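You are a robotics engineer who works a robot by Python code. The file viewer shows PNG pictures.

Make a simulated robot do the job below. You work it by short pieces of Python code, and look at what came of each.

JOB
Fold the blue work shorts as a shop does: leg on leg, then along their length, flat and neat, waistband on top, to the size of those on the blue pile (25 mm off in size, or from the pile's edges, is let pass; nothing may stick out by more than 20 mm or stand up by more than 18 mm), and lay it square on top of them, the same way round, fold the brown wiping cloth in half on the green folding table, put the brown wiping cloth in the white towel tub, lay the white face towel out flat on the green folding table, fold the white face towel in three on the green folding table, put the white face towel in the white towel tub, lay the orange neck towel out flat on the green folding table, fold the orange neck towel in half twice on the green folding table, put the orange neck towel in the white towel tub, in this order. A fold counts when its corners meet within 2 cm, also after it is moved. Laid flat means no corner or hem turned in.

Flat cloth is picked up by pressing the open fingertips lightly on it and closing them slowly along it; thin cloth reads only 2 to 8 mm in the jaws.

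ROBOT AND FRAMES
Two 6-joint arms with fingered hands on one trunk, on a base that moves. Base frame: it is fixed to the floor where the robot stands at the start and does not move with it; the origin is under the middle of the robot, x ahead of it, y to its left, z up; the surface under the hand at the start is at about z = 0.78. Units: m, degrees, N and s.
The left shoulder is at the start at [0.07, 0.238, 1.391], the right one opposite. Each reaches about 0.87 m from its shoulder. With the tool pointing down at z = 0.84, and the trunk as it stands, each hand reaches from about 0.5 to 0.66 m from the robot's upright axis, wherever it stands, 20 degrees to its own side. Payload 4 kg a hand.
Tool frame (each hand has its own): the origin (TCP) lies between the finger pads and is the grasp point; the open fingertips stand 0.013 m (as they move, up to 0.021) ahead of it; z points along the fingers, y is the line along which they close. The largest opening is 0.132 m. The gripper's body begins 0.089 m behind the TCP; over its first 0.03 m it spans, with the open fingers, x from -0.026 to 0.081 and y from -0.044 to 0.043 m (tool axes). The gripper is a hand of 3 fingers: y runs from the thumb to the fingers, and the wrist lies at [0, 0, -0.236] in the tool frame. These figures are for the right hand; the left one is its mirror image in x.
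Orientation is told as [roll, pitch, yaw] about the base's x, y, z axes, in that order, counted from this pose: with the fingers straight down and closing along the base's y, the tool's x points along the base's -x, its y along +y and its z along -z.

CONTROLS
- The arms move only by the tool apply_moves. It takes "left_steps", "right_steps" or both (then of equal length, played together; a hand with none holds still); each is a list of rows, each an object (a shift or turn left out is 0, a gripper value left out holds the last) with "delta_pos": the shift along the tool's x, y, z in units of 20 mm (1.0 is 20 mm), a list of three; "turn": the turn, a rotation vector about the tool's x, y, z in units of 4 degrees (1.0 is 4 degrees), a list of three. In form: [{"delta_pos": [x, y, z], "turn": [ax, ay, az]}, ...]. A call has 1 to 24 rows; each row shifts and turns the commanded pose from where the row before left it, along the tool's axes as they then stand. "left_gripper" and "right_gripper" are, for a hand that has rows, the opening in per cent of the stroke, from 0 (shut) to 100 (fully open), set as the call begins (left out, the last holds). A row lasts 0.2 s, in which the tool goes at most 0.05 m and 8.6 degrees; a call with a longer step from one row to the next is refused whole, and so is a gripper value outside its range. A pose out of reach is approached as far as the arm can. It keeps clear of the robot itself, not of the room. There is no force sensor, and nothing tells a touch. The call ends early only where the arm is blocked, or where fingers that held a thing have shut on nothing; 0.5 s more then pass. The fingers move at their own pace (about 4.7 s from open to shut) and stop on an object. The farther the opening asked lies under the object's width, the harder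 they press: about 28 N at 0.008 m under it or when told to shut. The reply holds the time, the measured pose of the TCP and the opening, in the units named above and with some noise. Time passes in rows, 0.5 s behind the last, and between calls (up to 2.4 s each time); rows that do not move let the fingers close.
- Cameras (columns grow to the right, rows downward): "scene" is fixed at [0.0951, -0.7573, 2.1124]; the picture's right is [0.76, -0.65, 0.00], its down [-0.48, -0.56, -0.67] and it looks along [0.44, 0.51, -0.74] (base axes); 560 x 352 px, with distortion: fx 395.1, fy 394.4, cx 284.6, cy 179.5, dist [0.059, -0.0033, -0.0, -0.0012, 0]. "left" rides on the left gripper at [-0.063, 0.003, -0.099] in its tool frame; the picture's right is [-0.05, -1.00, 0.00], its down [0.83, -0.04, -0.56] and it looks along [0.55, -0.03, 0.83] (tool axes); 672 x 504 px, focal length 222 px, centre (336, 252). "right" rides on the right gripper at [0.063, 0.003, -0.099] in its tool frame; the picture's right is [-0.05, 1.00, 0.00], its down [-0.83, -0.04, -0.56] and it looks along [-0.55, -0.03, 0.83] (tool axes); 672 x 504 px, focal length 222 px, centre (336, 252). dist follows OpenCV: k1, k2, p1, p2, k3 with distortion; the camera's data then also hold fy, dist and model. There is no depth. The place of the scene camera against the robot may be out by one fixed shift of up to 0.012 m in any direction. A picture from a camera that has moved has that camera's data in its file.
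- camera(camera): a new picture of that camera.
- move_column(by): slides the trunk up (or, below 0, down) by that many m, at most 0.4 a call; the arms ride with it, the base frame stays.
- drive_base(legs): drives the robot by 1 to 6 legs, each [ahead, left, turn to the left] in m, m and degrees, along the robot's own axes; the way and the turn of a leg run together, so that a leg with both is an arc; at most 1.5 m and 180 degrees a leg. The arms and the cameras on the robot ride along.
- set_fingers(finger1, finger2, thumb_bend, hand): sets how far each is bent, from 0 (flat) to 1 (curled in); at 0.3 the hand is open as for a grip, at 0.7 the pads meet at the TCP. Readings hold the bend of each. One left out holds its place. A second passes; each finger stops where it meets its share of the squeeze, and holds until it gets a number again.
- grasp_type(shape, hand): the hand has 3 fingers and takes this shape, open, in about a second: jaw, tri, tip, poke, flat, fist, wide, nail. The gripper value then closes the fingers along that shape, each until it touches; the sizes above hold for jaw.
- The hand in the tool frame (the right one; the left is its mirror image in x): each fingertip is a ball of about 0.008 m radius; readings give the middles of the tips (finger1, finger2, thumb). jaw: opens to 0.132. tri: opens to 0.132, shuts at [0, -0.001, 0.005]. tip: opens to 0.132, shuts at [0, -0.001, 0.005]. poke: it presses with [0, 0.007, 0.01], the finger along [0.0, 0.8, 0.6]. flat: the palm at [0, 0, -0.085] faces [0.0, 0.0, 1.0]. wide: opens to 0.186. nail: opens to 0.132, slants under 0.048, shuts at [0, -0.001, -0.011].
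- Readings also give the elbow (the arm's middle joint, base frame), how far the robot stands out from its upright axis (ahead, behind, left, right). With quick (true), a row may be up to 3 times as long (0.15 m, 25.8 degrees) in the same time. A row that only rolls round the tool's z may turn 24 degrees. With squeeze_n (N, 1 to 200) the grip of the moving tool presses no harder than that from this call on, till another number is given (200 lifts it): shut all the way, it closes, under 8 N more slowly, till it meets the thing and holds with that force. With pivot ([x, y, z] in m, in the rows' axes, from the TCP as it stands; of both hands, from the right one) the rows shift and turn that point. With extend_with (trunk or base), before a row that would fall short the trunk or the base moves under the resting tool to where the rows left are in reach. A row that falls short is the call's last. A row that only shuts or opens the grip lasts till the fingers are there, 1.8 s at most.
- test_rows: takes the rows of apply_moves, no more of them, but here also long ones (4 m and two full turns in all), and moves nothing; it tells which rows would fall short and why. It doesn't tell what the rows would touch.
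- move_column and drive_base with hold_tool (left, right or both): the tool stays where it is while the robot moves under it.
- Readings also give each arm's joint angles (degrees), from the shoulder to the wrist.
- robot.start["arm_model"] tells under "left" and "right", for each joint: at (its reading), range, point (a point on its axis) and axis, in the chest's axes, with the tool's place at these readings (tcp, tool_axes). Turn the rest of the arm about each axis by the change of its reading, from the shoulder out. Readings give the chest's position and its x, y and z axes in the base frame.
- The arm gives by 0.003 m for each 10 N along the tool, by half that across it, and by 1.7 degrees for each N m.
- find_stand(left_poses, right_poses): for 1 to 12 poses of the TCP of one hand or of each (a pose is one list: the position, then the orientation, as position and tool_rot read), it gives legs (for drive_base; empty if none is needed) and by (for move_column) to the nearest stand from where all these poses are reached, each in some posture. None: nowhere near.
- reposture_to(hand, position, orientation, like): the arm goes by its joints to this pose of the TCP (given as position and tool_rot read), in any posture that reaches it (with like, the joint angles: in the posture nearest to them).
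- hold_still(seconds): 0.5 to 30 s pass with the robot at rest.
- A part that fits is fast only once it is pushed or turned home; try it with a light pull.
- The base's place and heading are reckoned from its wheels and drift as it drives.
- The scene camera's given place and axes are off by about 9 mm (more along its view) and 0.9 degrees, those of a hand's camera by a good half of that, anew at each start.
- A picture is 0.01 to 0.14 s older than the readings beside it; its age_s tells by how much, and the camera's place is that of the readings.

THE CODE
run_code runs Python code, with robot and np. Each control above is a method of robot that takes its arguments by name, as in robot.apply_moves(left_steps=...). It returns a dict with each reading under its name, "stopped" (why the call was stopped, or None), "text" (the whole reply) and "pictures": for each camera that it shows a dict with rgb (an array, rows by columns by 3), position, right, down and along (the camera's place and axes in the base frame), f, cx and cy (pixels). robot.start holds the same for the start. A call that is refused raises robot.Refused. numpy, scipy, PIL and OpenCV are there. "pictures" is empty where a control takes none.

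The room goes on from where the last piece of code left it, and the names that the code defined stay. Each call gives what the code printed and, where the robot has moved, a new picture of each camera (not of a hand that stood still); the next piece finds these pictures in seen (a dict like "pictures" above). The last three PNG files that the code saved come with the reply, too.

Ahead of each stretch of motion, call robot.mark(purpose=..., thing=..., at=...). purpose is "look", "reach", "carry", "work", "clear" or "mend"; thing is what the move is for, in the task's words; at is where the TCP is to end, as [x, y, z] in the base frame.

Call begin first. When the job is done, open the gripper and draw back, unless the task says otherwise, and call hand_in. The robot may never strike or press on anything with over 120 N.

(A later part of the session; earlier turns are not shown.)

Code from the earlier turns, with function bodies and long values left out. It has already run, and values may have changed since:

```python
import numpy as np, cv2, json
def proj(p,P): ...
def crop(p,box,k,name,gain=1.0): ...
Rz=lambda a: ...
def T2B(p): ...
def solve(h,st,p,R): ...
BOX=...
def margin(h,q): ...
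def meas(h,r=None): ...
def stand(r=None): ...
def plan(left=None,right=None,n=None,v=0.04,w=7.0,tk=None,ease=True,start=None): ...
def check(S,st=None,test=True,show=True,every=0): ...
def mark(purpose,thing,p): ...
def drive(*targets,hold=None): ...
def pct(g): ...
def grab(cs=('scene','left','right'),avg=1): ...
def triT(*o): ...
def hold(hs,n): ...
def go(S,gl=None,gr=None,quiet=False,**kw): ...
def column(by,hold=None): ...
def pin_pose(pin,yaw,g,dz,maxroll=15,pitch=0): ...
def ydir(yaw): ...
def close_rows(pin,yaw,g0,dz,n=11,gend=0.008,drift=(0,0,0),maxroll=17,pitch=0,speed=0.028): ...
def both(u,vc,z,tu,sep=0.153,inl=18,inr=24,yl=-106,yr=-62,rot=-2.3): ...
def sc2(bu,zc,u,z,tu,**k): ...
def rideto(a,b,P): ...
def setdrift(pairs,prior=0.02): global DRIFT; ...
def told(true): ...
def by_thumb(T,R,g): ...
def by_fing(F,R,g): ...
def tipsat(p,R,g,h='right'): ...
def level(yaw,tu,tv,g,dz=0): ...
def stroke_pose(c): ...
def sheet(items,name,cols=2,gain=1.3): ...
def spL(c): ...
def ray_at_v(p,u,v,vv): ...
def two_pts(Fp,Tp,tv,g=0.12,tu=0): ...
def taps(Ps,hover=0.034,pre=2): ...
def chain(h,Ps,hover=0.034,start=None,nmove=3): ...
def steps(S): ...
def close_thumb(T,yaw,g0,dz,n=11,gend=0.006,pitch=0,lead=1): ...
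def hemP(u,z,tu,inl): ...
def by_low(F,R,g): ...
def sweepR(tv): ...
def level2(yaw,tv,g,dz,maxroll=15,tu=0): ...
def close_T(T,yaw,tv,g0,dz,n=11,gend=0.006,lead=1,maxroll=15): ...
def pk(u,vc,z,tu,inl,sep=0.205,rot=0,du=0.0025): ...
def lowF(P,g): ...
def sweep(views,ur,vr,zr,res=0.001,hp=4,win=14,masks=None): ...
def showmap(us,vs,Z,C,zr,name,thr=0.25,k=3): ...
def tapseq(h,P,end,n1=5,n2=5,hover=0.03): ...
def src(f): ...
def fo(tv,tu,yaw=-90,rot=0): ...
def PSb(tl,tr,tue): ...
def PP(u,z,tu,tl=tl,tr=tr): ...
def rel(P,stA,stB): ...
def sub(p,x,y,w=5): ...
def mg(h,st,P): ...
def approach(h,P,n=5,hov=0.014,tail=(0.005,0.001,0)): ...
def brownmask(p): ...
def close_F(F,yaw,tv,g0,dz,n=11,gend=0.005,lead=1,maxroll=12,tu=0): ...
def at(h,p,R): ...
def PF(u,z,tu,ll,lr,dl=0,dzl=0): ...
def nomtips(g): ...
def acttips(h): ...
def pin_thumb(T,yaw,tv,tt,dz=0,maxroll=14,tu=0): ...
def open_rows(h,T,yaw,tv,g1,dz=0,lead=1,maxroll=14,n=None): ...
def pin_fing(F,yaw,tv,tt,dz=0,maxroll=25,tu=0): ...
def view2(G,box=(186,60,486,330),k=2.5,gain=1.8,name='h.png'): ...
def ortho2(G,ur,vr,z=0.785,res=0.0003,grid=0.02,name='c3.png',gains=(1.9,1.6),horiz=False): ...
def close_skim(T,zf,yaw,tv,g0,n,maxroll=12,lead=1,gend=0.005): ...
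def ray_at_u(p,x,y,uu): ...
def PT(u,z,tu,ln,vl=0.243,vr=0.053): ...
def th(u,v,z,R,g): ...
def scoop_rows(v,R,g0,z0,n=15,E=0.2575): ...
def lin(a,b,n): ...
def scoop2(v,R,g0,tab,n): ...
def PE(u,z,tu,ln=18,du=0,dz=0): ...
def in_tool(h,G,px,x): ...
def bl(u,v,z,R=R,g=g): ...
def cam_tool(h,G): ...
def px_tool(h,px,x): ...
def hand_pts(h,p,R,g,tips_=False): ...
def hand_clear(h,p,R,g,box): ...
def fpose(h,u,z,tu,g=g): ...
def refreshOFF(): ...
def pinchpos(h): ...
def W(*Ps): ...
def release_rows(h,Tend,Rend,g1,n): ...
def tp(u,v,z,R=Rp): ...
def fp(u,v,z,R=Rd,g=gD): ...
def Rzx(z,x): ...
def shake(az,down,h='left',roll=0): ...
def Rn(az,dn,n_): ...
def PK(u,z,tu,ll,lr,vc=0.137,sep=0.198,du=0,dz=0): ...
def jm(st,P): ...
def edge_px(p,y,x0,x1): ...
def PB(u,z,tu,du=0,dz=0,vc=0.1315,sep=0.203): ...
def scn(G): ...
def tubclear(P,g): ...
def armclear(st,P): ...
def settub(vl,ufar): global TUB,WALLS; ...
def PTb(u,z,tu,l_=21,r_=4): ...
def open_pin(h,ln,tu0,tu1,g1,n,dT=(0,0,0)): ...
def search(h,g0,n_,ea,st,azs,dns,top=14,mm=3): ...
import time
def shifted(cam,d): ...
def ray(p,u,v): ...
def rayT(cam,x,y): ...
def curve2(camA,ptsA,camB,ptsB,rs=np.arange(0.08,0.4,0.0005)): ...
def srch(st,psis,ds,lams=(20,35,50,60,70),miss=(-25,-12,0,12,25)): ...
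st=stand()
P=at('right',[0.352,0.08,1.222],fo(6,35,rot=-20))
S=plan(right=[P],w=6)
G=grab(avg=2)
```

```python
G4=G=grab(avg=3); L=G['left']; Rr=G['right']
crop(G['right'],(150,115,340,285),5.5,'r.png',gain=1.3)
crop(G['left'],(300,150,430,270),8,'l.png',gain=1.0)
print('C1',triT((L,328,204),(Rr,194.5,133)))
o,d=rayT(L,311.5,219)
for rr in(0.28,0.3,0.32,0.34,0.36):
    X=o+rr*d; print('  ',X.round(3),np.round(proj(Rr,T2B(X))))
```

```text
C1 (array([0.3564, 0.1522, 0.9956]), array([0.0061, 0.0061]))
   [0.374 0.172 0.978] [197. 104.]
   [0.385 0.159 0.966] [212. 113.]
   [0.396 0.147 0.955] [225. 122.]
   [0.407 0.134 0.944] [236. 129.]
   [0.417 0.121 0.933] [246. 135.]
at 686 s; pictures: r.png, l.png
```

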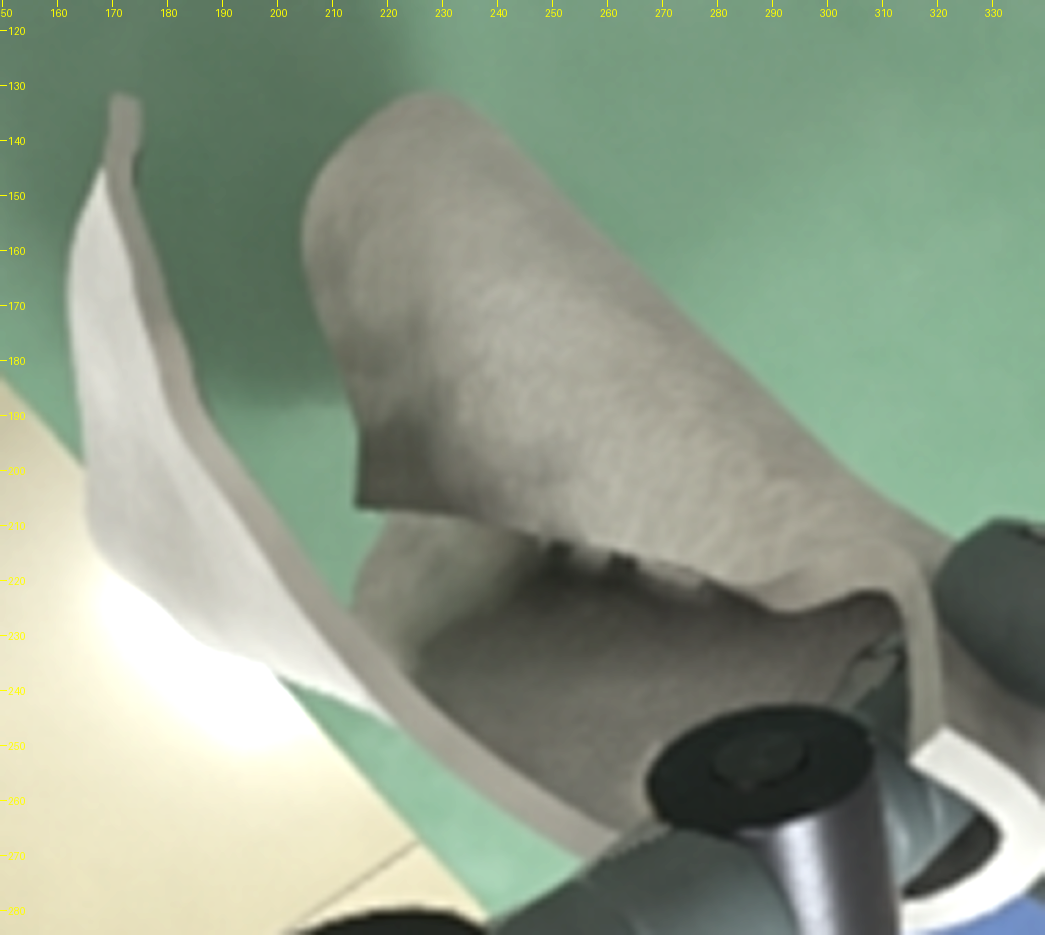

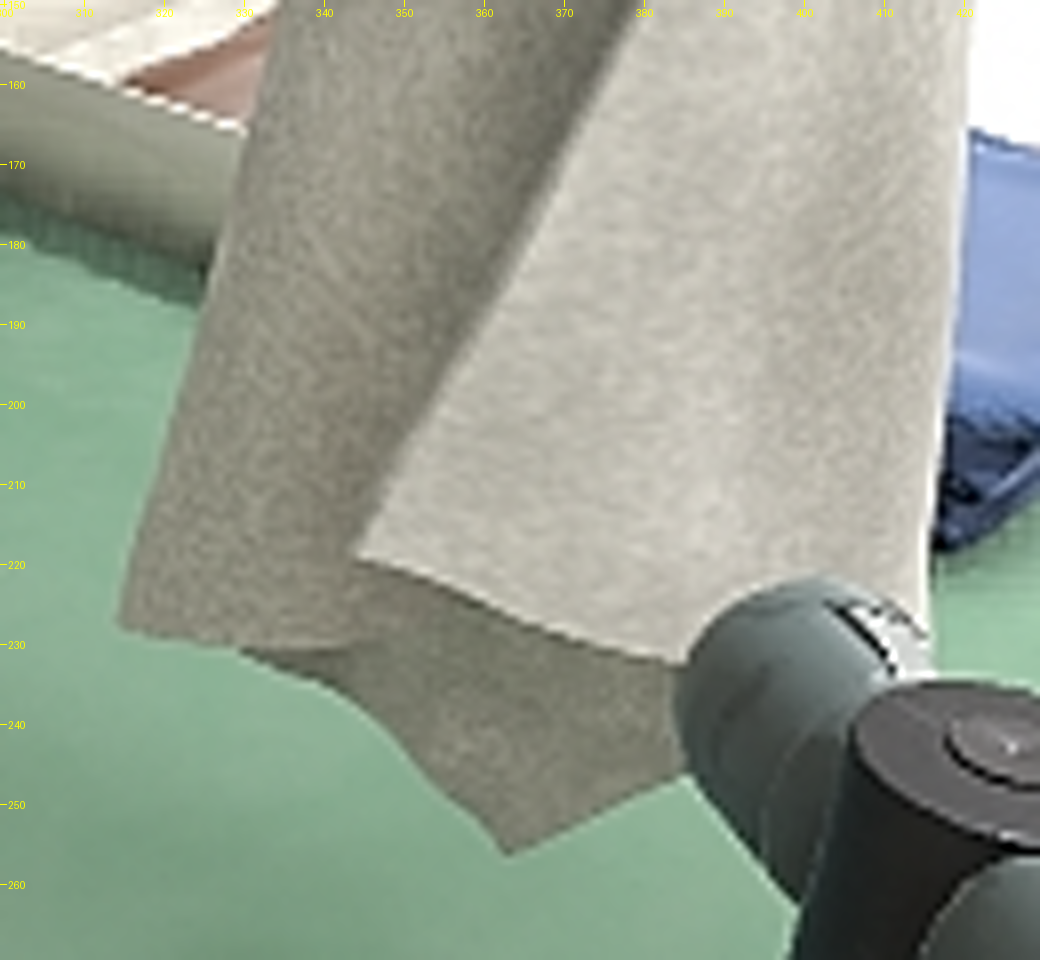

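```python
G5=G=grab(avg=2); L=G['left']; Rr=G['right']
crop(G['right'],(150,115,300,285),5.5,'r.png',gain=1.3)
crop(G['left'],(300,120,430,270),7,'l.png',gain=1.0)
```

```text
at 689 s; pictures: r.png, l.png
```

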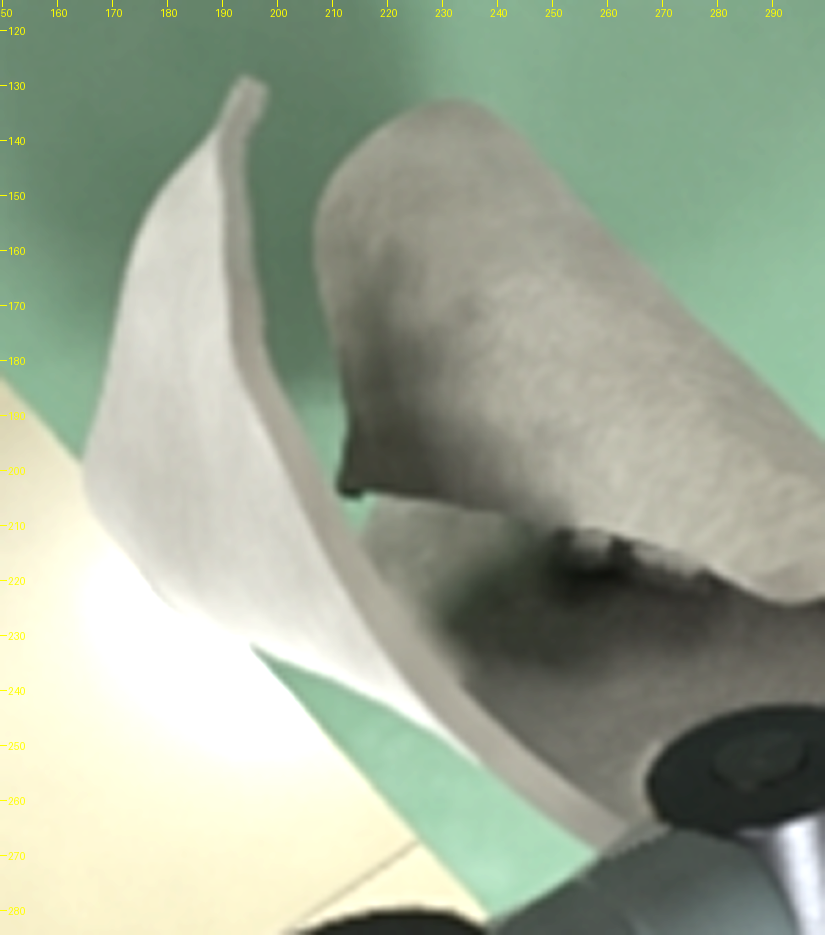

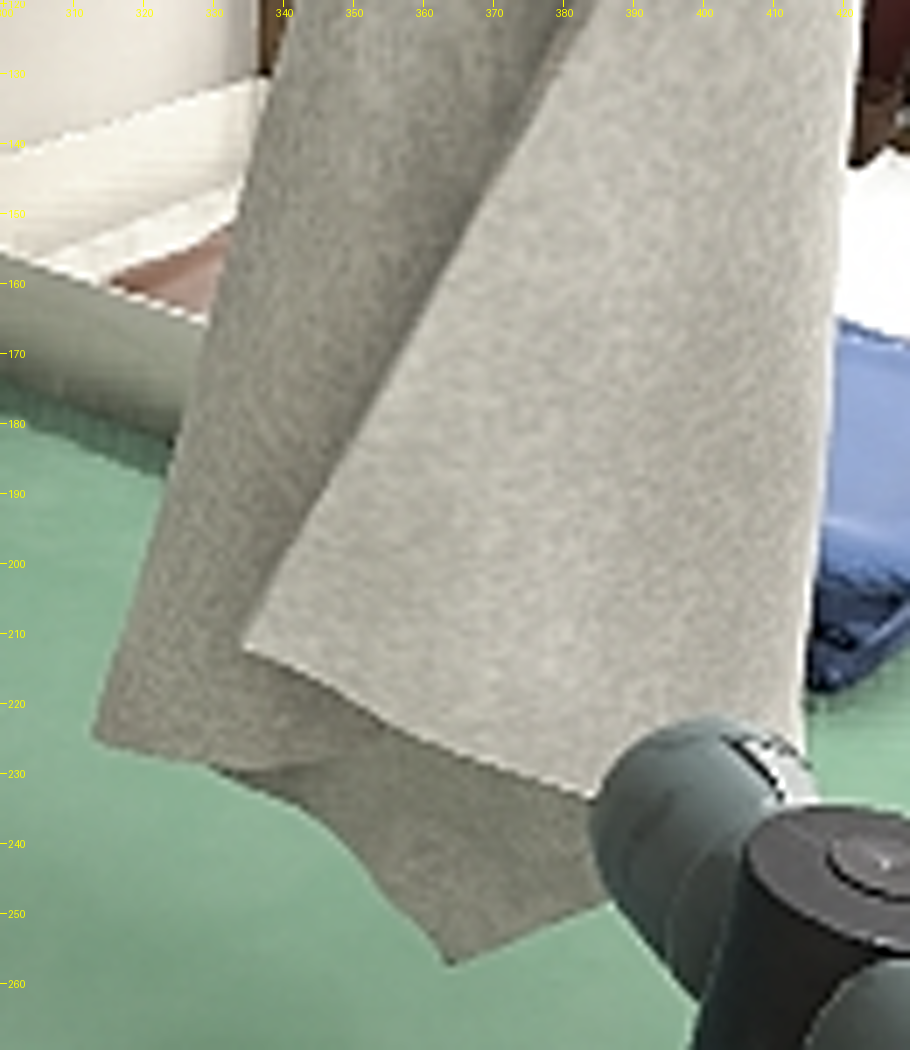

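```python
def tipR(im):
    a=im[105:175,150:212].astype(int); m=(a[...,1]-a[...,0]<8)&(a[...,1]-a[...,2]<25)&(a.sum(2)>250)
    n,lab,stt,_=cv2.connectedComponentsWithStats(m.astype(np.uint8)); 
    ks=[k for k in range(1,n) if stt[k,4]>60]; k=min(ks,key=lambda k:stt[k,0])
    ys,xs=np.nonzero(lab==k); y=ys.min(); return round(xs[ys<=y+3].mean()+150,1),y+105
tr=[]
for i in range(40):
    r_=robot.camera(camera='right'); tr.append((r_['clock'] if 'clock' in r_ else None,)+tipR(r_['pictures']['right']['rgb']))
print(tr)
```

```text
[(None, np.float64(181.6), np.int64(132)), (None, np.float64(181.7), np.int64(132)), (None, np.float64(181.8), np.int64(132)), (None, np.float64(181.6), np.int64(132)), (None, np.float64(181.6), np.int64(132)), (None, np.float64(181.5), np.int64(132)), (None, np.float64(181.4), np.int64(132)), (None, np.float64(181.5), np.int64(132)), (None, np.float64(181.5), np.int64(132)), (None, np.float64(181.6), np.int64(132)), (None, np.float64(181.6), np.int64(132)), (None, np.float64(181.5), np.int64(132)), (None, np.float64(181.6), np.int64(132)), (None, np.float64(181.5), np.int64(132)), (None, np.float64(181.6), np.int64(132)), (None, np.float64(181.6), np.int64(132)), (None, np.float64(181.7), np.int64(132)), (None, np.float64(181.8), np.int64(132)), (None, np.float64(181.7), np.int64(132)), (None, np.float64(181.8), np.int64(132)), (None, np.float64(181.6), np.int64(132)), (None, np.float64(181.5), np.int64(132)), (None, np.float64(181.5), np.int64(132)), (None, np.float64(181.6), np.int64(132)), (None, np.float64(181.6), np.int64(132)), (None, np.float64(181.5), np.int64(132)), (None, np.float64(181.8), np.int64(132)), (None, np.float64(181.6), np.int64(132)), (None, np.float64(181.8), np.int64(132)), (None, np.float64(181.6), np.int64(132)), (None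, np.float64(181.6), np.int64(132)), (None, np.float64(181.4), np.int64(132)), (None, np.float64(181.8), np.int64(132)), (None, np.float64(181.6), np.int64(132)), (None, np.float64(181.6), np.int64(132)), (None, np.float64(181.5), np.int64(131)), (None, np.float64(181.6), np.int64(132)), (None, np.float64(181.6), np.int64(132)), (None, np.float64(181.2), np.int64(132)), (None, np.float64(181.6), np.int64(132))]
at 690 s; pictures: none, as the robot has not moved
```

```python
G5=G=grab(avg=3); L=G['left']; Rr=G['right']; print(tipR(Rr['rgb']))
crop(G['right'],(150,115,300,285),5.5,'r.png',gain=1.3)
crop(G['left'],(300,120,430,270),7,'l.png',gain=1.0)
```

```text
(np.float64(181.5), np.int64(132))
at 690 s; pictures: r.png, l.png
```

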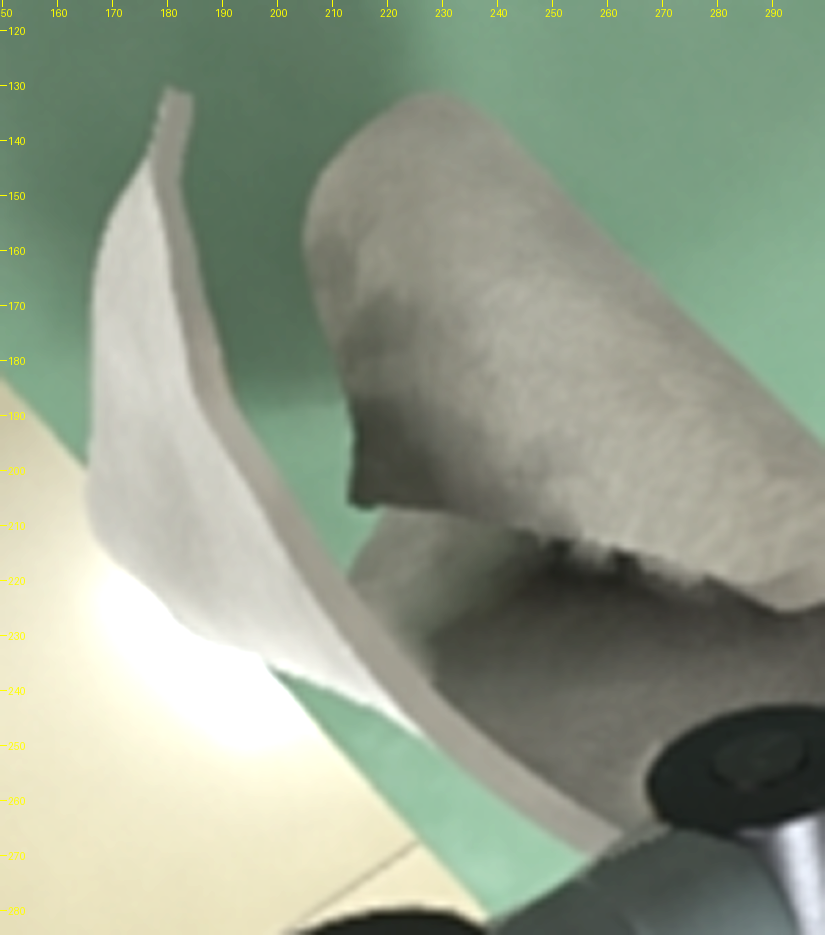

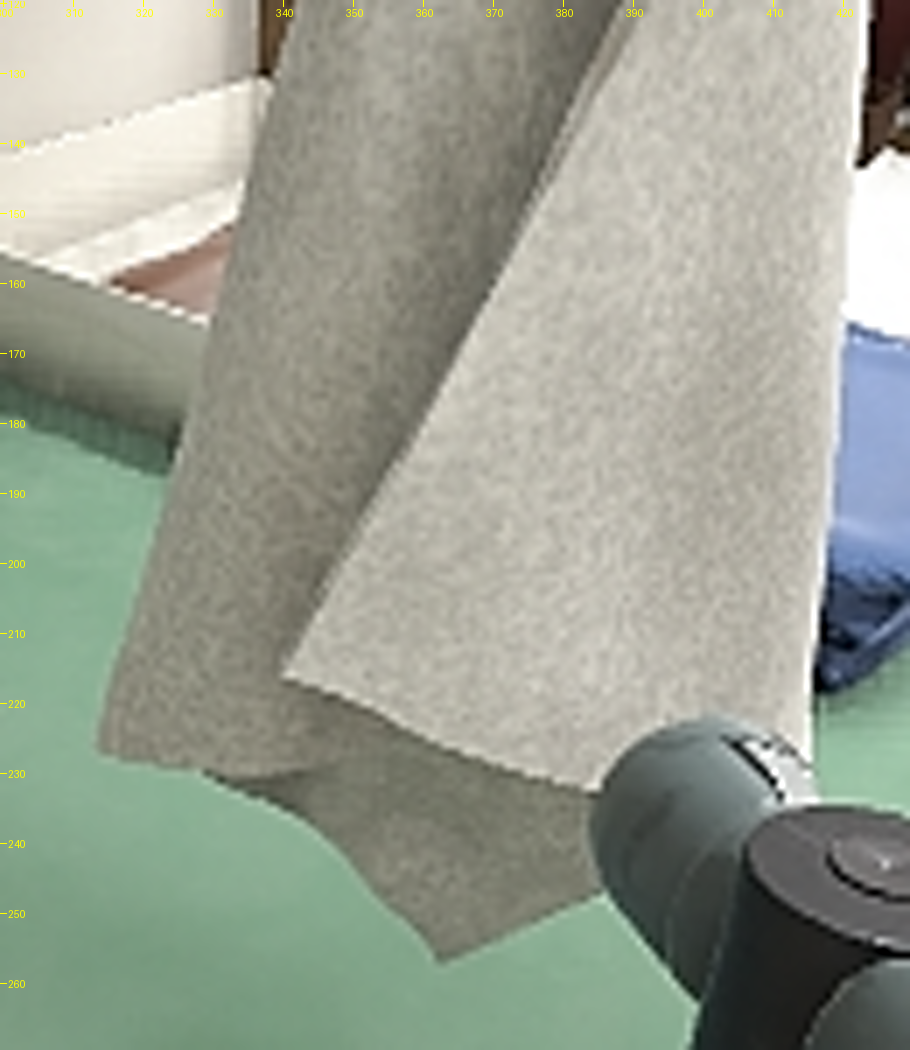

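```python
X,e=triT((L,339.7,216.3),(Rr,179.8,130.3)); print(X,e,np.linalg.norm(X-pinchpos('right')))
E2=curve2(L,[(339.7,216.3),(346,203),(354,189),(362,175),(370,161),(380,140)],Rr,[(180,130),(177.5,141),(178.5,152),(181,170),(184,185),(192,200),(205,220),(225,245)]); print(E2)
E3=curve2(L,[(339.7,216.3),(350,220),(360,225),(372,229.5),(384,232.5)],Rr,[(180,130),(177,142),(170,153),(167,165),(166,180),(165.5,200),(166,210),(172,218)]); print(E3)
print('roll',curve2(Rr,[(228,131),(212,140),(204.5,157),(209,178),(214,195),(213,206)],L,[(313,227),(322,229),(335,230.5),(347,229),(370,226)]))
```

```text
[0.3415 0.157  0.9876] [0.0009 0.0009] 0.246605068885455
[[0.3424 0.1573 0.9875 1.3272]
 [0.3373 0.1541 1.0059 0.0711]
 [0.3314 0.1498 1.0233 0.2177]
 [0.3268 0.1445 1.0386 0.1472]
 [0.3227 0.1389 1.0526 0.1303]
 [0.3184 0.1332 1.072  0.0698]]
[[0.3424 0.1573 0.9875 1.3272]
 [0.3323 0.1495 0.9826 0.187 ]
 [0.321  0.1433 0.9768 0.1686]
 [0.3083 0.1338 0.9706 0.1024]
 [0.2964 0.1213 0.9642 0.1444]]
roll [[ 0.3977  0.1355  0.9333  0.0858]
 [ 0.371   0.1345  0.9408  0.0587]
 [ 0.3496  0.1214  0.945   0.0724]
 [ 0.3384  0.0963  0.9397  0.0749]
 [ 0.3301  0.0722  0.9306  4.3267]
 [ 0.3193  0.0584  0.9252 13.806 ]]
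at 690 s; pictures: none, as the robot has not moved
```

```python
C1=np.array([0.342,0.157,0.9876]); eh=np.array([-0.29,-0.2,0.935]); eh/=np.linalg.norm(eh); es=np.array([-0.75,-0.52,-0.38]); es-=eh*(es@eh); es/=np.linalg.norm(es)
pp=pinchpos('right'); nL=np.cross(eh,es); print(nL)
def grabset(pin,rot,az,dn):
    M=Rz(rot+20); c=pin+M@(C1-pp); a=M@eh; b=M@es; n=M@nL
    g=c+0.016*(a+b); R=Rn(az,dn,n); z=R[:,2]; zi=z-n*(n@z); zi/=np.linalg.norm(zi)
    return {'left':(g-R@[0,0,0.005],R),'right':at('right',pin,fo(6,35,rot=rot))},round(np.degrees(np.arcsin(n@z))),round(np.degrees(np.arctan2(zi@a,zi@b)))
def PF2(u,z,tu,ll=38,lr=20,vc=0.2,sep=0.255,dl=0): return {'left':at('left',[u,vc+sep/2,z],fo(-ll,tu)),'right':at('right',[u,vc-sep/2,z],fo(lr,tu,yaw=90+dl))}
def rep(st,P):
    o=[]
    for h in P:
        q=solve(h,st,*P[h]); o.append(h[0]+':'+('X' if q is None else '%s m%d'%(q.round(0).astype(int).tolist(),margin(h,q).min())))
    return ' '.join(o)
for su,tz in[(-0.28,1.15),(-0.22,1.15),(-0.22,1.25),(-0.16,1.25)]:
    stt=np.array([su,0.21,-0.5,tz]); print('stand',stt)
    for u in(su+0.62,su+0.68):
        P,mis,lam=grabset(np.array([u,0.10,1.222]),50,-62,-12); print('  grab',round(u,2),mis,lam,rep(stt,P))
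    for u,z,tu in[(0.6,1.09,45),(0.45,0.93,50),(0.29,0.80,55),(0.29,0.80,65)]:
        print('  lay',u,z,tu,rep(stt,PF2(u,z,tu,dl=15)))
```

```text
[ 0.5695021  -0.82198947  0.00081039]
stand [-0.28  0.21 -0.5   1.15]
  grab 0.34 13 33 l:[6, -30, 103, 64, -66, 17] m-20 r:[84, -1, 71, 39, -128, -19] m-12
  grab 0.4 13 33 l:[18, -23, 90, 71, -59, 16] m-13 r:[93, -1, 47, 34, -116, -29] m0
  lay 0.6 1.09 45 l:X r:X
  lay 0.45 0.93 50 l:[39, 5, 80, 44, -74, -13] m20 r:[37, -4, 89, 17, -77, 160] m11
  lay 0.29 0.8 55 l:[1, 8, 108, 50, -61, -22] m17 r:[-3, -6, 116, 19, -62, 150] m3
  lay 0.29 0.8 65 l:[-3, 7, 107, 57, -50, -35] m17 r:[-8, -6, 115, 26, -47, 141] m3
stand [-0.22  0.21 -0.5   1.15]
  grab 0.4 13 33 l:[6, -30, 103, 64, -66, 17] m-20 r:[84, -1, 71, 39, -128, -19] m-12
  grab 0.46 13 33 l:[18, -23, 90, 71, -59, 16] m-13 r:[93, -1, 47, 34, -116, -29] m0
  lay 0.6 1.09 45 l:[78, 3, 38, 42, -77, -14] m23 r:[74, -3, 51, 18, -80, 163] m9
  lay 0.45 0.93 50 l:[29, 6, 97, 45, -79, -7] m19 r:[28, -5, 105, 16, -84, 161] m7
  lay 0.29 0.8 55 l:[-10, 10, 119, 50, -59, -20] m19 r:[-14, -8, 127, 20, -62, 148] m1
  lay 0.29 0.8 65 l:[-14, 9, 117, 57, -48, -34] m18 r:[-19, -7, 125, 27, -47, 138] m1
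stand [-0.22  0.21 -0.5   1.25]
  grab 0.4 13 33 l:[4, -23, 89, 79, -61, 0] m-13 r:[67, -2, 84, 37, -125, -22] m-10
  grab 0.46 13 33 l:[16, -19, 75, 85, -57, -3] m-8 r:[75, -1, 65, 33, -116, -30] m0
  lay 0.6 1.09 45 l:[67, 3, 41, 44, -71, -19] m25 r:[63, -3, 55, 19, -73, 160] m12
  lay 0.45 0.93 50 l:[22, 5, 89, 47, -67, -18] m15 r:[19, -4, 98, 18, -69, 156] m5
  lay 0.29 0.8 55 l:[-11, 7, 102, 58, -49, -39] m16 r:[-16, -5, 111, 27, -45, 139] m3
  lay 0.29 0.8 65 l:[-14, 6, 99, 71, -41, -57] m15 r:[-19, -5, 107, 41, -31, 123] m4
stand [-0.16  0.21 -0.5   1.25]
  grab 0.46 13 33 l:[4, -23, 89, 79, -61, 0] m-13 r:[67, -2, 84, 37, -125, -22] m-10
  grab 0.52 13 33 l:[16, -19, 75, 85, -57, -3] m-8 r:[75, -1, 65, 33, -116, -30] m0
  lay 0.6 1.09 45 l:[53, 4, 69, 43, -81, -9] m23 r:[51, -3, 78, 17, -84, 163] m8
  lay 0.45 0.93 50 l:[12, 7, 103, 47, -69, -14] m16 r:[9, -5, 111, 17, -73, 156] m4
  lay 0.29 0.8 55 l:[-22, 8, 111, 60, -47, -40] m16 r:[-27, -6, 118, 30, -42, 136] m2
  lay 0.29 0.8 65 l:[-24, 7, 107, 74, -39, -60] m16 r:[-30, -5, 114, 47, -29, 116] m3
at 690 s; pictures: none, as the robot has not moved
```

```python
stt=np.array([-0.22,0.2125,-0.5,1.24]); out=[]
for rot in(20,35,50):
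  for az in(-90,-80,-70):
    for u in(0.46,0.48,0.50,0.52):
      for v_ in(0.13,0.16,0.19):
        P,mis,lam=grabset(np.array([u,v_,1.21]),rot,az,-12)
        qs={h:solve(h,stt,*P[h]) for h in P}
        if any(q is None for q in qs.values()): continue
        m=min(margin(h,qs[h]).min() for h in P)
        out.append((round(min(m,8)-0.5*max(0,abs(mis)-8),1),rot,az,u,v_,mis,lam,rep(stt,P)))
for o in sorted(out,reverse=True)[:12]: print(o)
for u,z,tu in[(0.6,1.09,45),(0.45,0.93,50),(0.29,0.80,55),(0.29,0.80,65)]:
    print('  lay',u,z,tu,rep(stt,PF2(u,z,tu,lr=27,dl=8)))
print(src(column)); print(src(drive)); print(BOX)
```

```text
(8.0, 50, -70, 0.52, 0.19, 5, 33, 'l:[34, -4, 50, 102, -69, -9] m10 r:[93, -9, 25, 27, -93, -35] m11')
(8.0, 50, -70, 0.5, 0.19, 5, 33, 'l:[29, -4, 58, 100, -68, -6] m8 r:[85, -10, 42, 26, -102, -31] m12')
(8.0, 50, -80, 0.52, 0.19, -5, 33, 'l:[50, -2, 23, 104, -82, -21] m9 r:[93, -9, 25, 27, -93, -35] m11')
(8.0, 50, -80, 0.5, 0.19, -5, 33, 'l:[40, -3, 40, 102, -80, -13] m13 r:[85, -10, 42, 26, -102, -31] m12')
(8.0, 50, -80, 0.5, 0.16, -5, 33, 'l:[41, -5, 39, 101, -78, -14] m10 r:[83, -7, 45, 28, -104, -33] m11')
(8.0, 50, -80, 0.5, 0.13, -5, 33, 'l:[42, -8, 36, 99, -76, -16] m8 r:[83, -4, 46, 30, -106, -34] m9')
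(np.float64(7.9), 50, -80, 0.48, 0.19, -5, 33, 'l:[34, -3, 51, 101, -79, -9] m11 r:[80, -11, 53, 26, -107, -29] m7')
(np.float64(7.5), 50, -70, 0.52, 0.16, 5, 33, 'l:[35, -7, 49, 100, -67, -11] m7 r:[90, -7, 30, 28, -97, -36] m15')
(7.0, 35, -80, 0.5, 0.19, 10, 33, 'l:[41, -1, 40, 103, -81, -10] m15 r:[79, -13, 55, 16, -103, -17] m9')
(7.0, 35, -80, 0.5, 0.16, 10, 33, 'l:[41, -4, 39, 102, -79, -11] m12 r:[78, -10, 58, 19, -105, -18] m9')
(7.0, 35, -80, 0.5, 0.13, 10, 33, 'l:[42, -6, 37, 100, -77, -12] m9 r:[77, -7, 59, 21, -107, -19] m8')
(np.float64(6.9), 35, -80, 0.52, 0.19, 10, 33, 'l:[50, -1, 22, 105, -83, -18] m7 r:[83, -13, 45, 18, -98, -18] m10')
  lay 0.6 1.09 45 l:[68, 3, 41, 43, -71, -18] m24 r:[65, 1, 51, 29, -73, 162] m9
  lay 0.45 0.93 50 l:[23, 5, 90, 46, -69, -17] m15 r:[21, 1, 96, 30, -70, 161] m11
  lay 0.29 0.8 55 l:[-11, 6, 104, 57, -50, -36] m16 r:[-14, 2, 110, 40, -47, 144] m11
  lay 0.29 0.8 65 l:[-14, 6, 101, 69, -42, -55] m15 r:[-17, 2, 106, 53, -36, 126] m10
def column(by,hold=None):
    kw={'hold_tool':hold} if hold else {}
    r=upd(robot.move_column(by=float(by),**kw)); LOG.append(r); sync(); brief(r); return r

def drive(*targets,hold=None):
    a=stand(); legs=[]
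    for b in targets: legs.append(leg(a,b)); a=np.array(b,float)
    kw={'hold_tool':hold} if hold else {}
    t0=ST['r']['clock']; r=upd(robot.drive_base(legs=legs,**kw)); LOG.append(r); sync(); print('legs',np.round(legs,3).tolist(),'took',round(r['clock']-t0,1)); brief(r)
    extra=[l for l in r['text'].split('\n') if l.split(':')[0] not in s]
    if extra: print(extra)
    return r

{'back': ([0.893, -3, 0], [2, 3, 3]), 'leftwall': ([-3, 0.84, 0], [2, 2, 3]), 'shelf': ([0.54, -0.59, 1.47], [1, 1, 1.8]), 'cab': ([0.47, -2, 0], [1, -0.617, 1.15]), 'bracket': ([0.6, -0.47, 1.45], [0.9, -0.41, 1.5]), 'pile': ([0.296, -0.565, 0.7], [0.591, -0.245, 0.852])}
at 690 s; pictures: none, as the robot has not moved
```

```python
Pgr,mis,lam=grabset(np.array([0.50,0.15,1.21]),45,-80,-12); print(mis,lam,Pgr['left'][0])
mark('carry','white face towel',Pgr['right'][0])
r=column(0.138,hold='both')
r=drive([-0.22,0.2125,-0.5])
refreshOFF()
Pgr,mis,lam=grabset(np.array([0.50,0.15,1.21]),45,-80,-12)
pl,Rl=Pgr['left']; PLpre=(pl-0.08*Rl[:,2],Rl)
S=plan(left=[PLpre],right=[Pgr['right']],w=4.0); print(check(S,every=5))
```

```text
0 33 [0.42741406 0.1575403  0.98459182]
left at [0.276  0.2709 1.0582] off cmd mm [0. 0. 0.] gap 0.0608 bend [0.52, 0.51, 0.52] q [24.9, 3.0, 0.0, 95.3, 66.1, -64.5, 38.7]
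right at [0.3498 0.0789 1.2244] off cmd mm [0. 0. 0.] gap 0.0 bend [0.71, 0.71, 0.7] q [75.8, -15.7, 0.0, 65.0, -17.5, -106.5, 21.4]
stand [-0.382  0.213 -0.5    1.238] clock 692.8 stopped None
legs [[0.162, 0.001, 0.0]] took 2.2
left at [0.4345 0.2702 1.0594] off cmd mm [0. 0. 0.] gap 0.0608 bend [0.52, 0.51, 0.52] q [25.0, 3.0, 0.0, 95.5, 65.9, -64.7, 39.0]
right at [0.508  0.0785 1.2252] off cmd mm [0. 0. 0.] gap 0.0 bend [0.71, 0.71, 0.7] q [75.9, -15.7, 0.0, 65.0, -17.5, -106.6, 21.4]
stand [-0.224  0.213 -0.7    1.238] clock 695.0 stopped None
0 left [0.434 0.27  1.058] [ 25.   3.  94.  67. -64.  38.]
0 right [0.508 0.08  1.225] [  76.  -16.   64.  -16. -106.   21.]
5 left [0.43  0.263 1.042] [ 25.   4.  88.  76. -64.  29.]
5 right [0.506 0.092 1.223] [  75.  -14.   66.   -9. -106.   12.]
10 left [0.425 0.253 1.016] [ 26.   4.  77.  89. -67.  15.]
10 right [0.504 0.111 1.22 ] [  75.  -11.   65.    4. -106.   -1.]
15 left [0.419 0.243 0.99 ] [ 31.   3.  62.  99. -74.   1.]
15 right [0.501 0.131 1.217] [  77.   -9.   59.   17. -105.  -15.]
20 left [0.415 0.236 0.972] [ 36.   2.  46. 104. -81.  -9.]
20 right [0.499 0.145 1.215] [  81.   -7.   50.   25. -104.  -26.]
22 left [0.414 0.235 0.968] [ 38.   2.  42. 105. -83. -12.]
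22 right [0.499 0.147 1.214] [  82.   -7.   48.   26. -104.  -28.]
rows 23 tight: {'right j2': (6.976, 0), 'right j5': (9.09, 8)}
every row is in reach
True
at 695 s; pictures: scene, right, left
```

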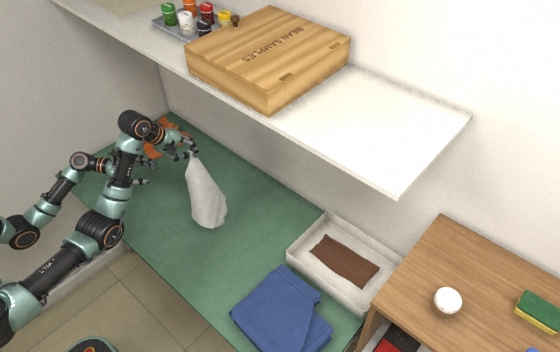

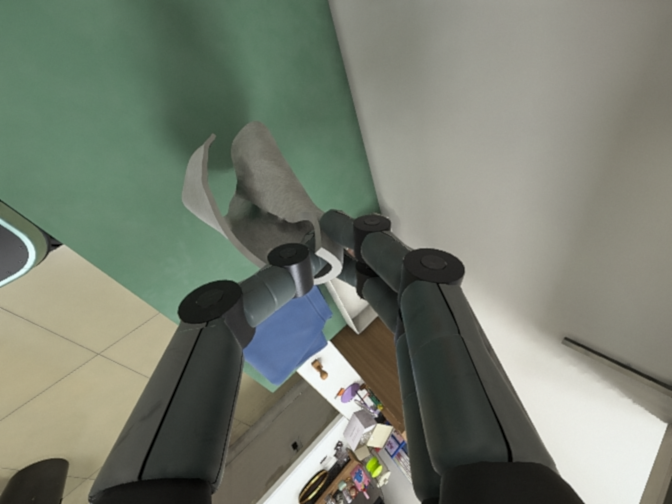

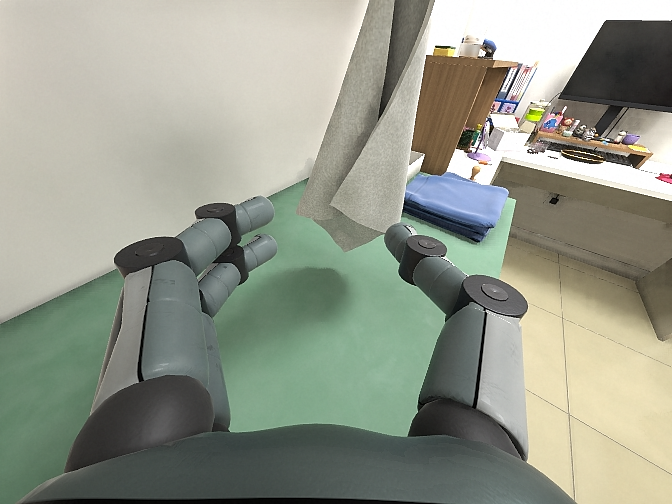

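```python
mark('reach','white face towel',Pgr['left'][0])
r=go(S,gl=pct(0.044))
G=grab(avg=1)
```

```text
left at [0.4143 0.234  0.9677] off cmd mm [ 0.5 -0.6 -0.3] gap 0.0448 bend [0.57, 0.57, 0.56] q [36.7, 1.7, 0.0, 44.5, 104.7, -82.7, -10.9]
right at [0.4988 0.1472 1.2141] off cmd mm [-0.2 -0.3 -0.2] gap 0.0 bend [0.71, 0.71, 0.7] q [81.4, -6.9, 0.0, 50.5, 26.2, -105.3, -27.7]
stand [-0.223  0.213 -0.6    1.238] clock 700.0 stopped None
at 700 s; pictures: scene, right, left
```

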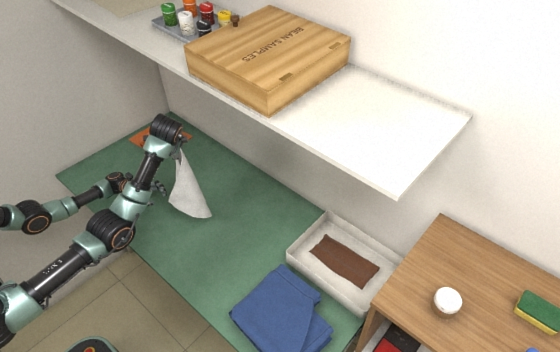

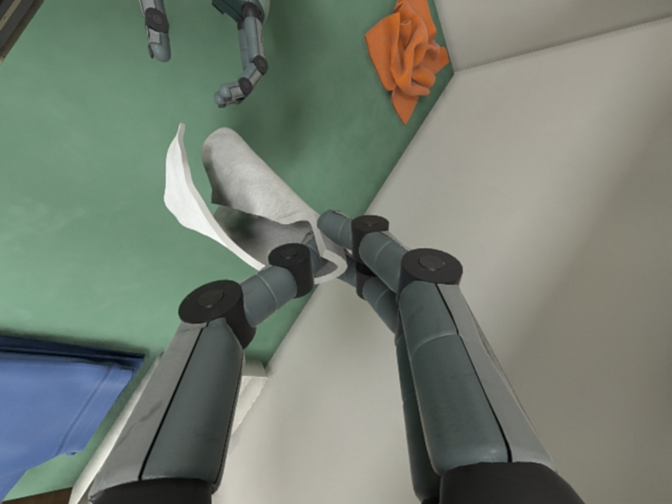

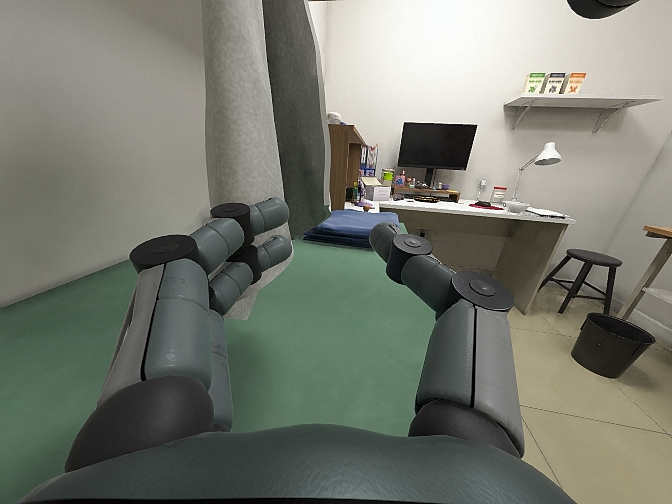

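```python
print(tipR(grab(('right',))['right']['rgb']))
```

```text
(np.float64(210.0), np.int64(129))
at 701 s; pictures: none, as the robot has not moved
```

```python
print(tipR(grab(('right',))['right']['rgb']))
```

```text
(np.float64(209.7), np.int64(135))
at 701 s; pictures: none, as the robot has not moved
```

```python
G=grab(avg=2); print(tipR(G['right']['rgb']))
crop(G['right'],(130,60,300,250),5,'r.png',gain=1.3)
crop(G['left'],(240,80,440,300),4.5,'l.png',gain=1.0)
```

```text
(np.float64(210.0), np.int64(136))
at 701 s; pictures: r.png, l.png
```

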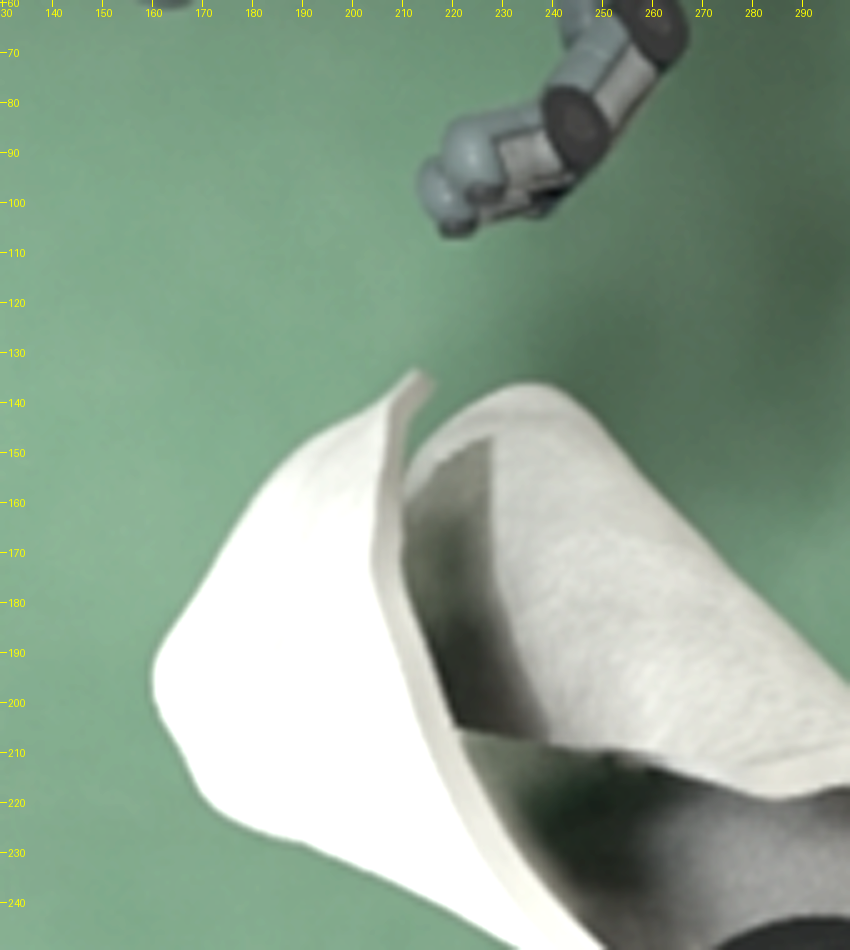

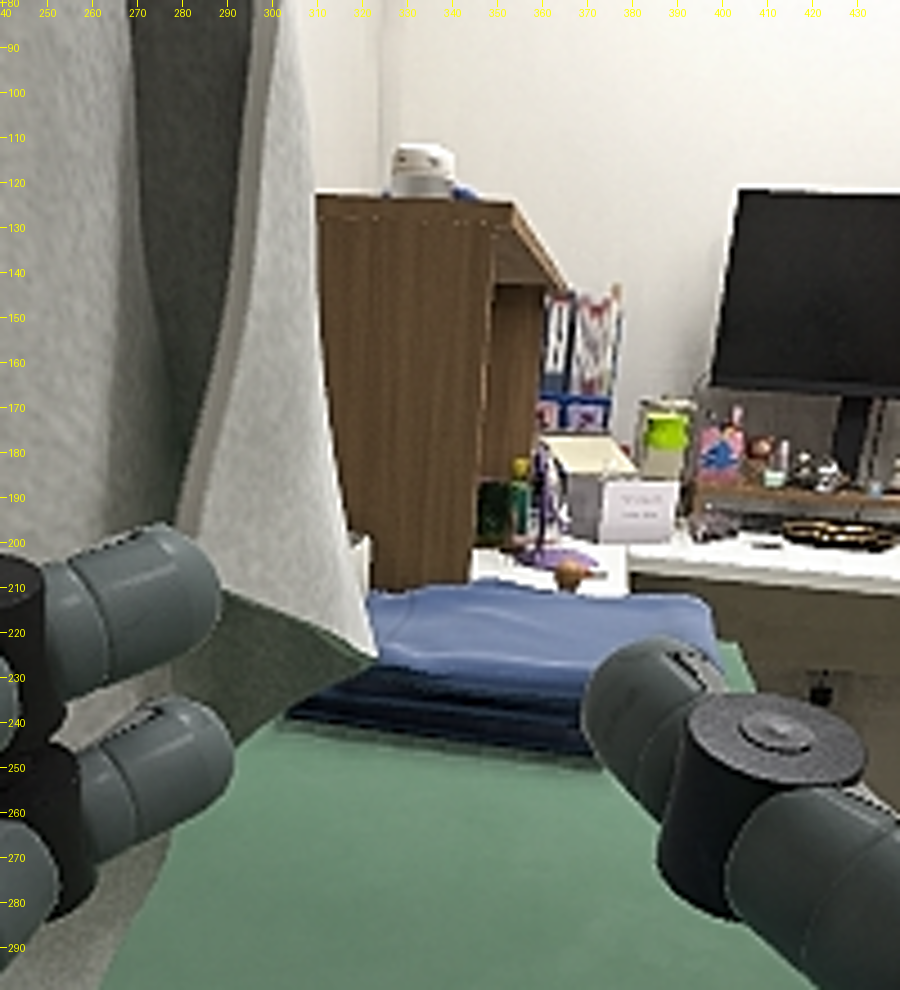

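```python
def settle(cam='right',tol=2.2,nmax=8):
    a=None
    for i in range(nmax):
        r_=robot.camera(camera=cam); b=cv2.GaussianBlur(r_['pictures'][cam]['rgb'].astype(np.float32),(0,0),1.5)
        if a is not None:
            d=int((np.abs(a-b).max(2)>25).sum()); print('moved px',d,end='; ')
            if d<30: break
        a=b; time.sleep(2.5)
settle()
G=grab(avg=2)
crop(G['right'],(130,60,300,250),5,'r.png',gain=1.0)
crop(G['left'],(240,80,440,300),4.5,'l.png',gain=1.0)
```

```text
moved px 232; moved px 4252; moved px 0;
at 707 s; pictures: r.png, l.png
```

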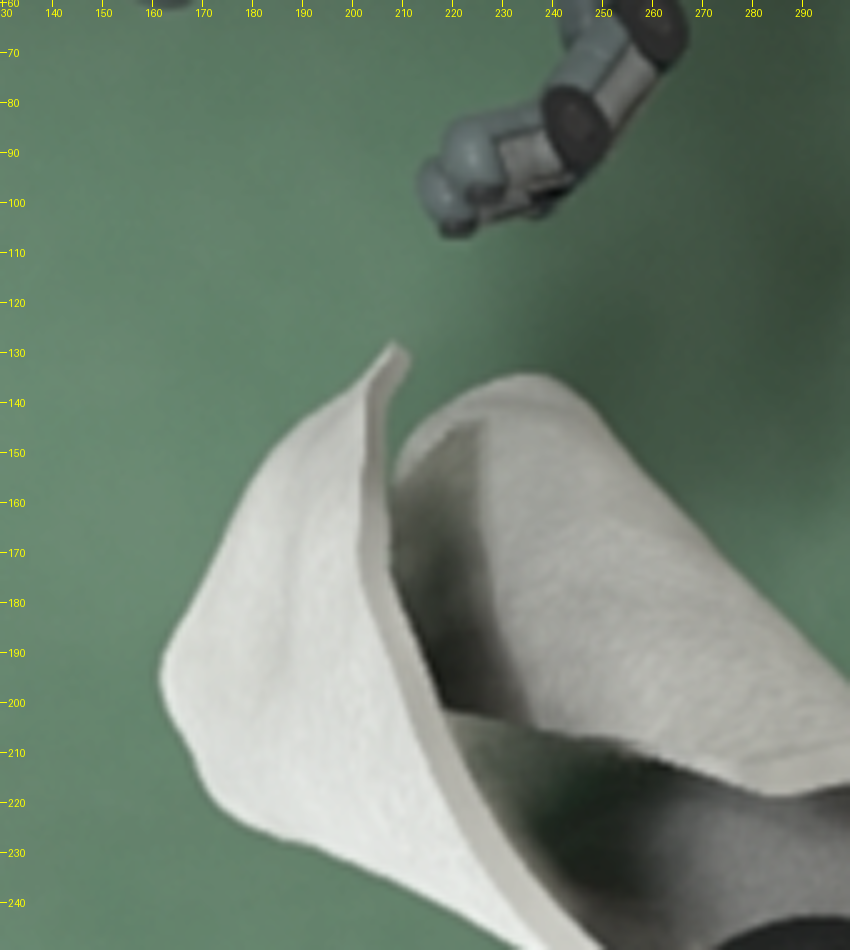

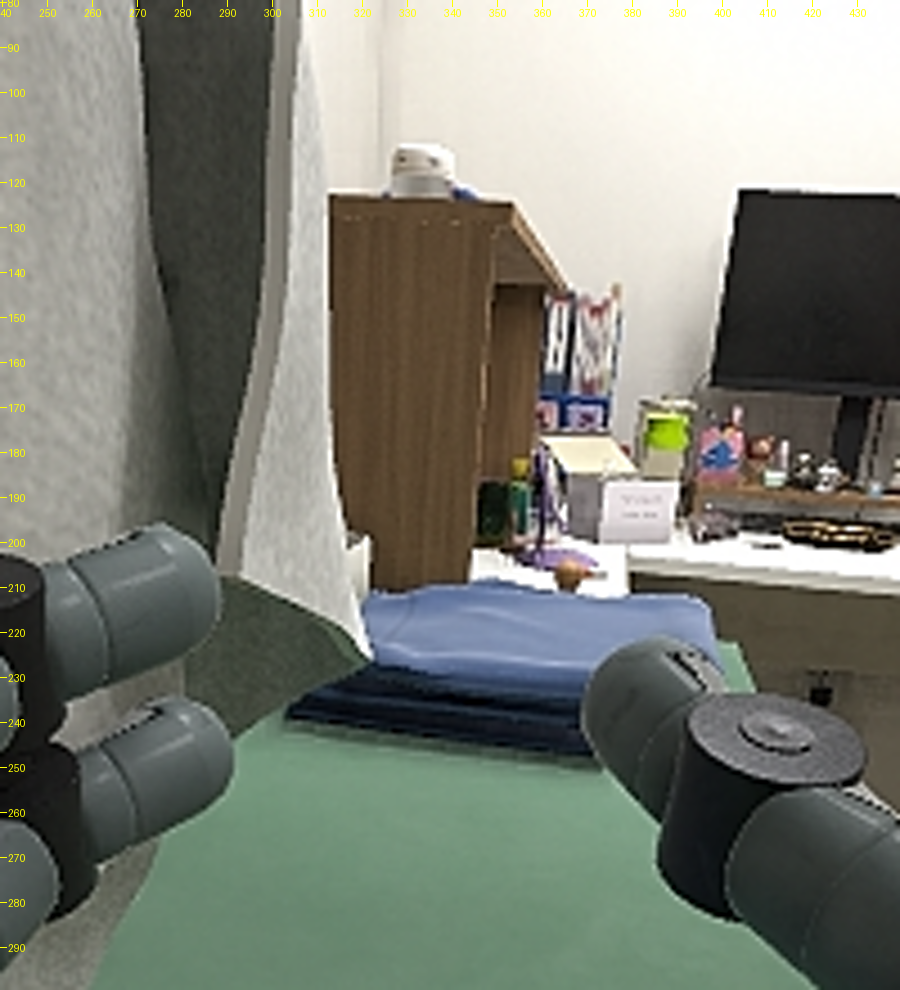

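```python
G6=G; L=G['left']; Rr=G['right']
X,e=triT((L,290.5,207),(Rr,210,129.5)); print(X,e,np.linalg.norm(X-pinchpos('right')))
E2=curve2(L,[(293,206),(294.5,190),(298,170),(301.5,150),(303,130)],Rr,[(208,128),(203,137),(202,150),(201.5,170),(206,188),(215,210),(228,235)]); print(E2)
E3=curve2(L,[(293,207),(300,210.5),(308,215),(316,220),(321.5,225.5)],Rr,[(208,128),(200,138),(187,147),(179,158),(170,178),(162,192)]); print(E3)
print('roll',curve2(Rr,[(235,134.5),(220,139),(210,149)],L,[(255,296),(262,296),(272,278),(276,265)]))
p,R=meas('left'); print(R.T@(X-p))
crop(G['right'],(270,190,400,310),7,'r.png',gain=1.2)
```

```text
[0.4501 0.1934 0.9736] [0.0016 0.0016] 0.24529618831119243
[[0.4685 0.142  0.964  0.0097]
 [0.4667 0.1421 0.979  0.0679]
 [0.462  0.1453 0.9968 0.0521]
 [0.4577 0.1485 1.0129 0.02  ]
 [0.4567 0.1472 1.028  0.1063]]
[[0.4494 0.1948 0.9741 3.7725]
 [0.4462 0.189  0.9708 0.0753]
 [0.4443 0.1744 0.9644 0.1113]
 [0.4406 0.1623 0.9577 0.0481]
 [0.4407 0.1392 0.9467 0.0503]]
roll [[ 0.4808  0.218   0.9113 11.7888]
 [ 0.4682  0.1989  0.9139  0.0376]
 [ 0.4642  0.1786  0.9184  8.5159]]
[0.00383935 0.02813231 0.04649122]
at 707 s; pictures: r.png
```

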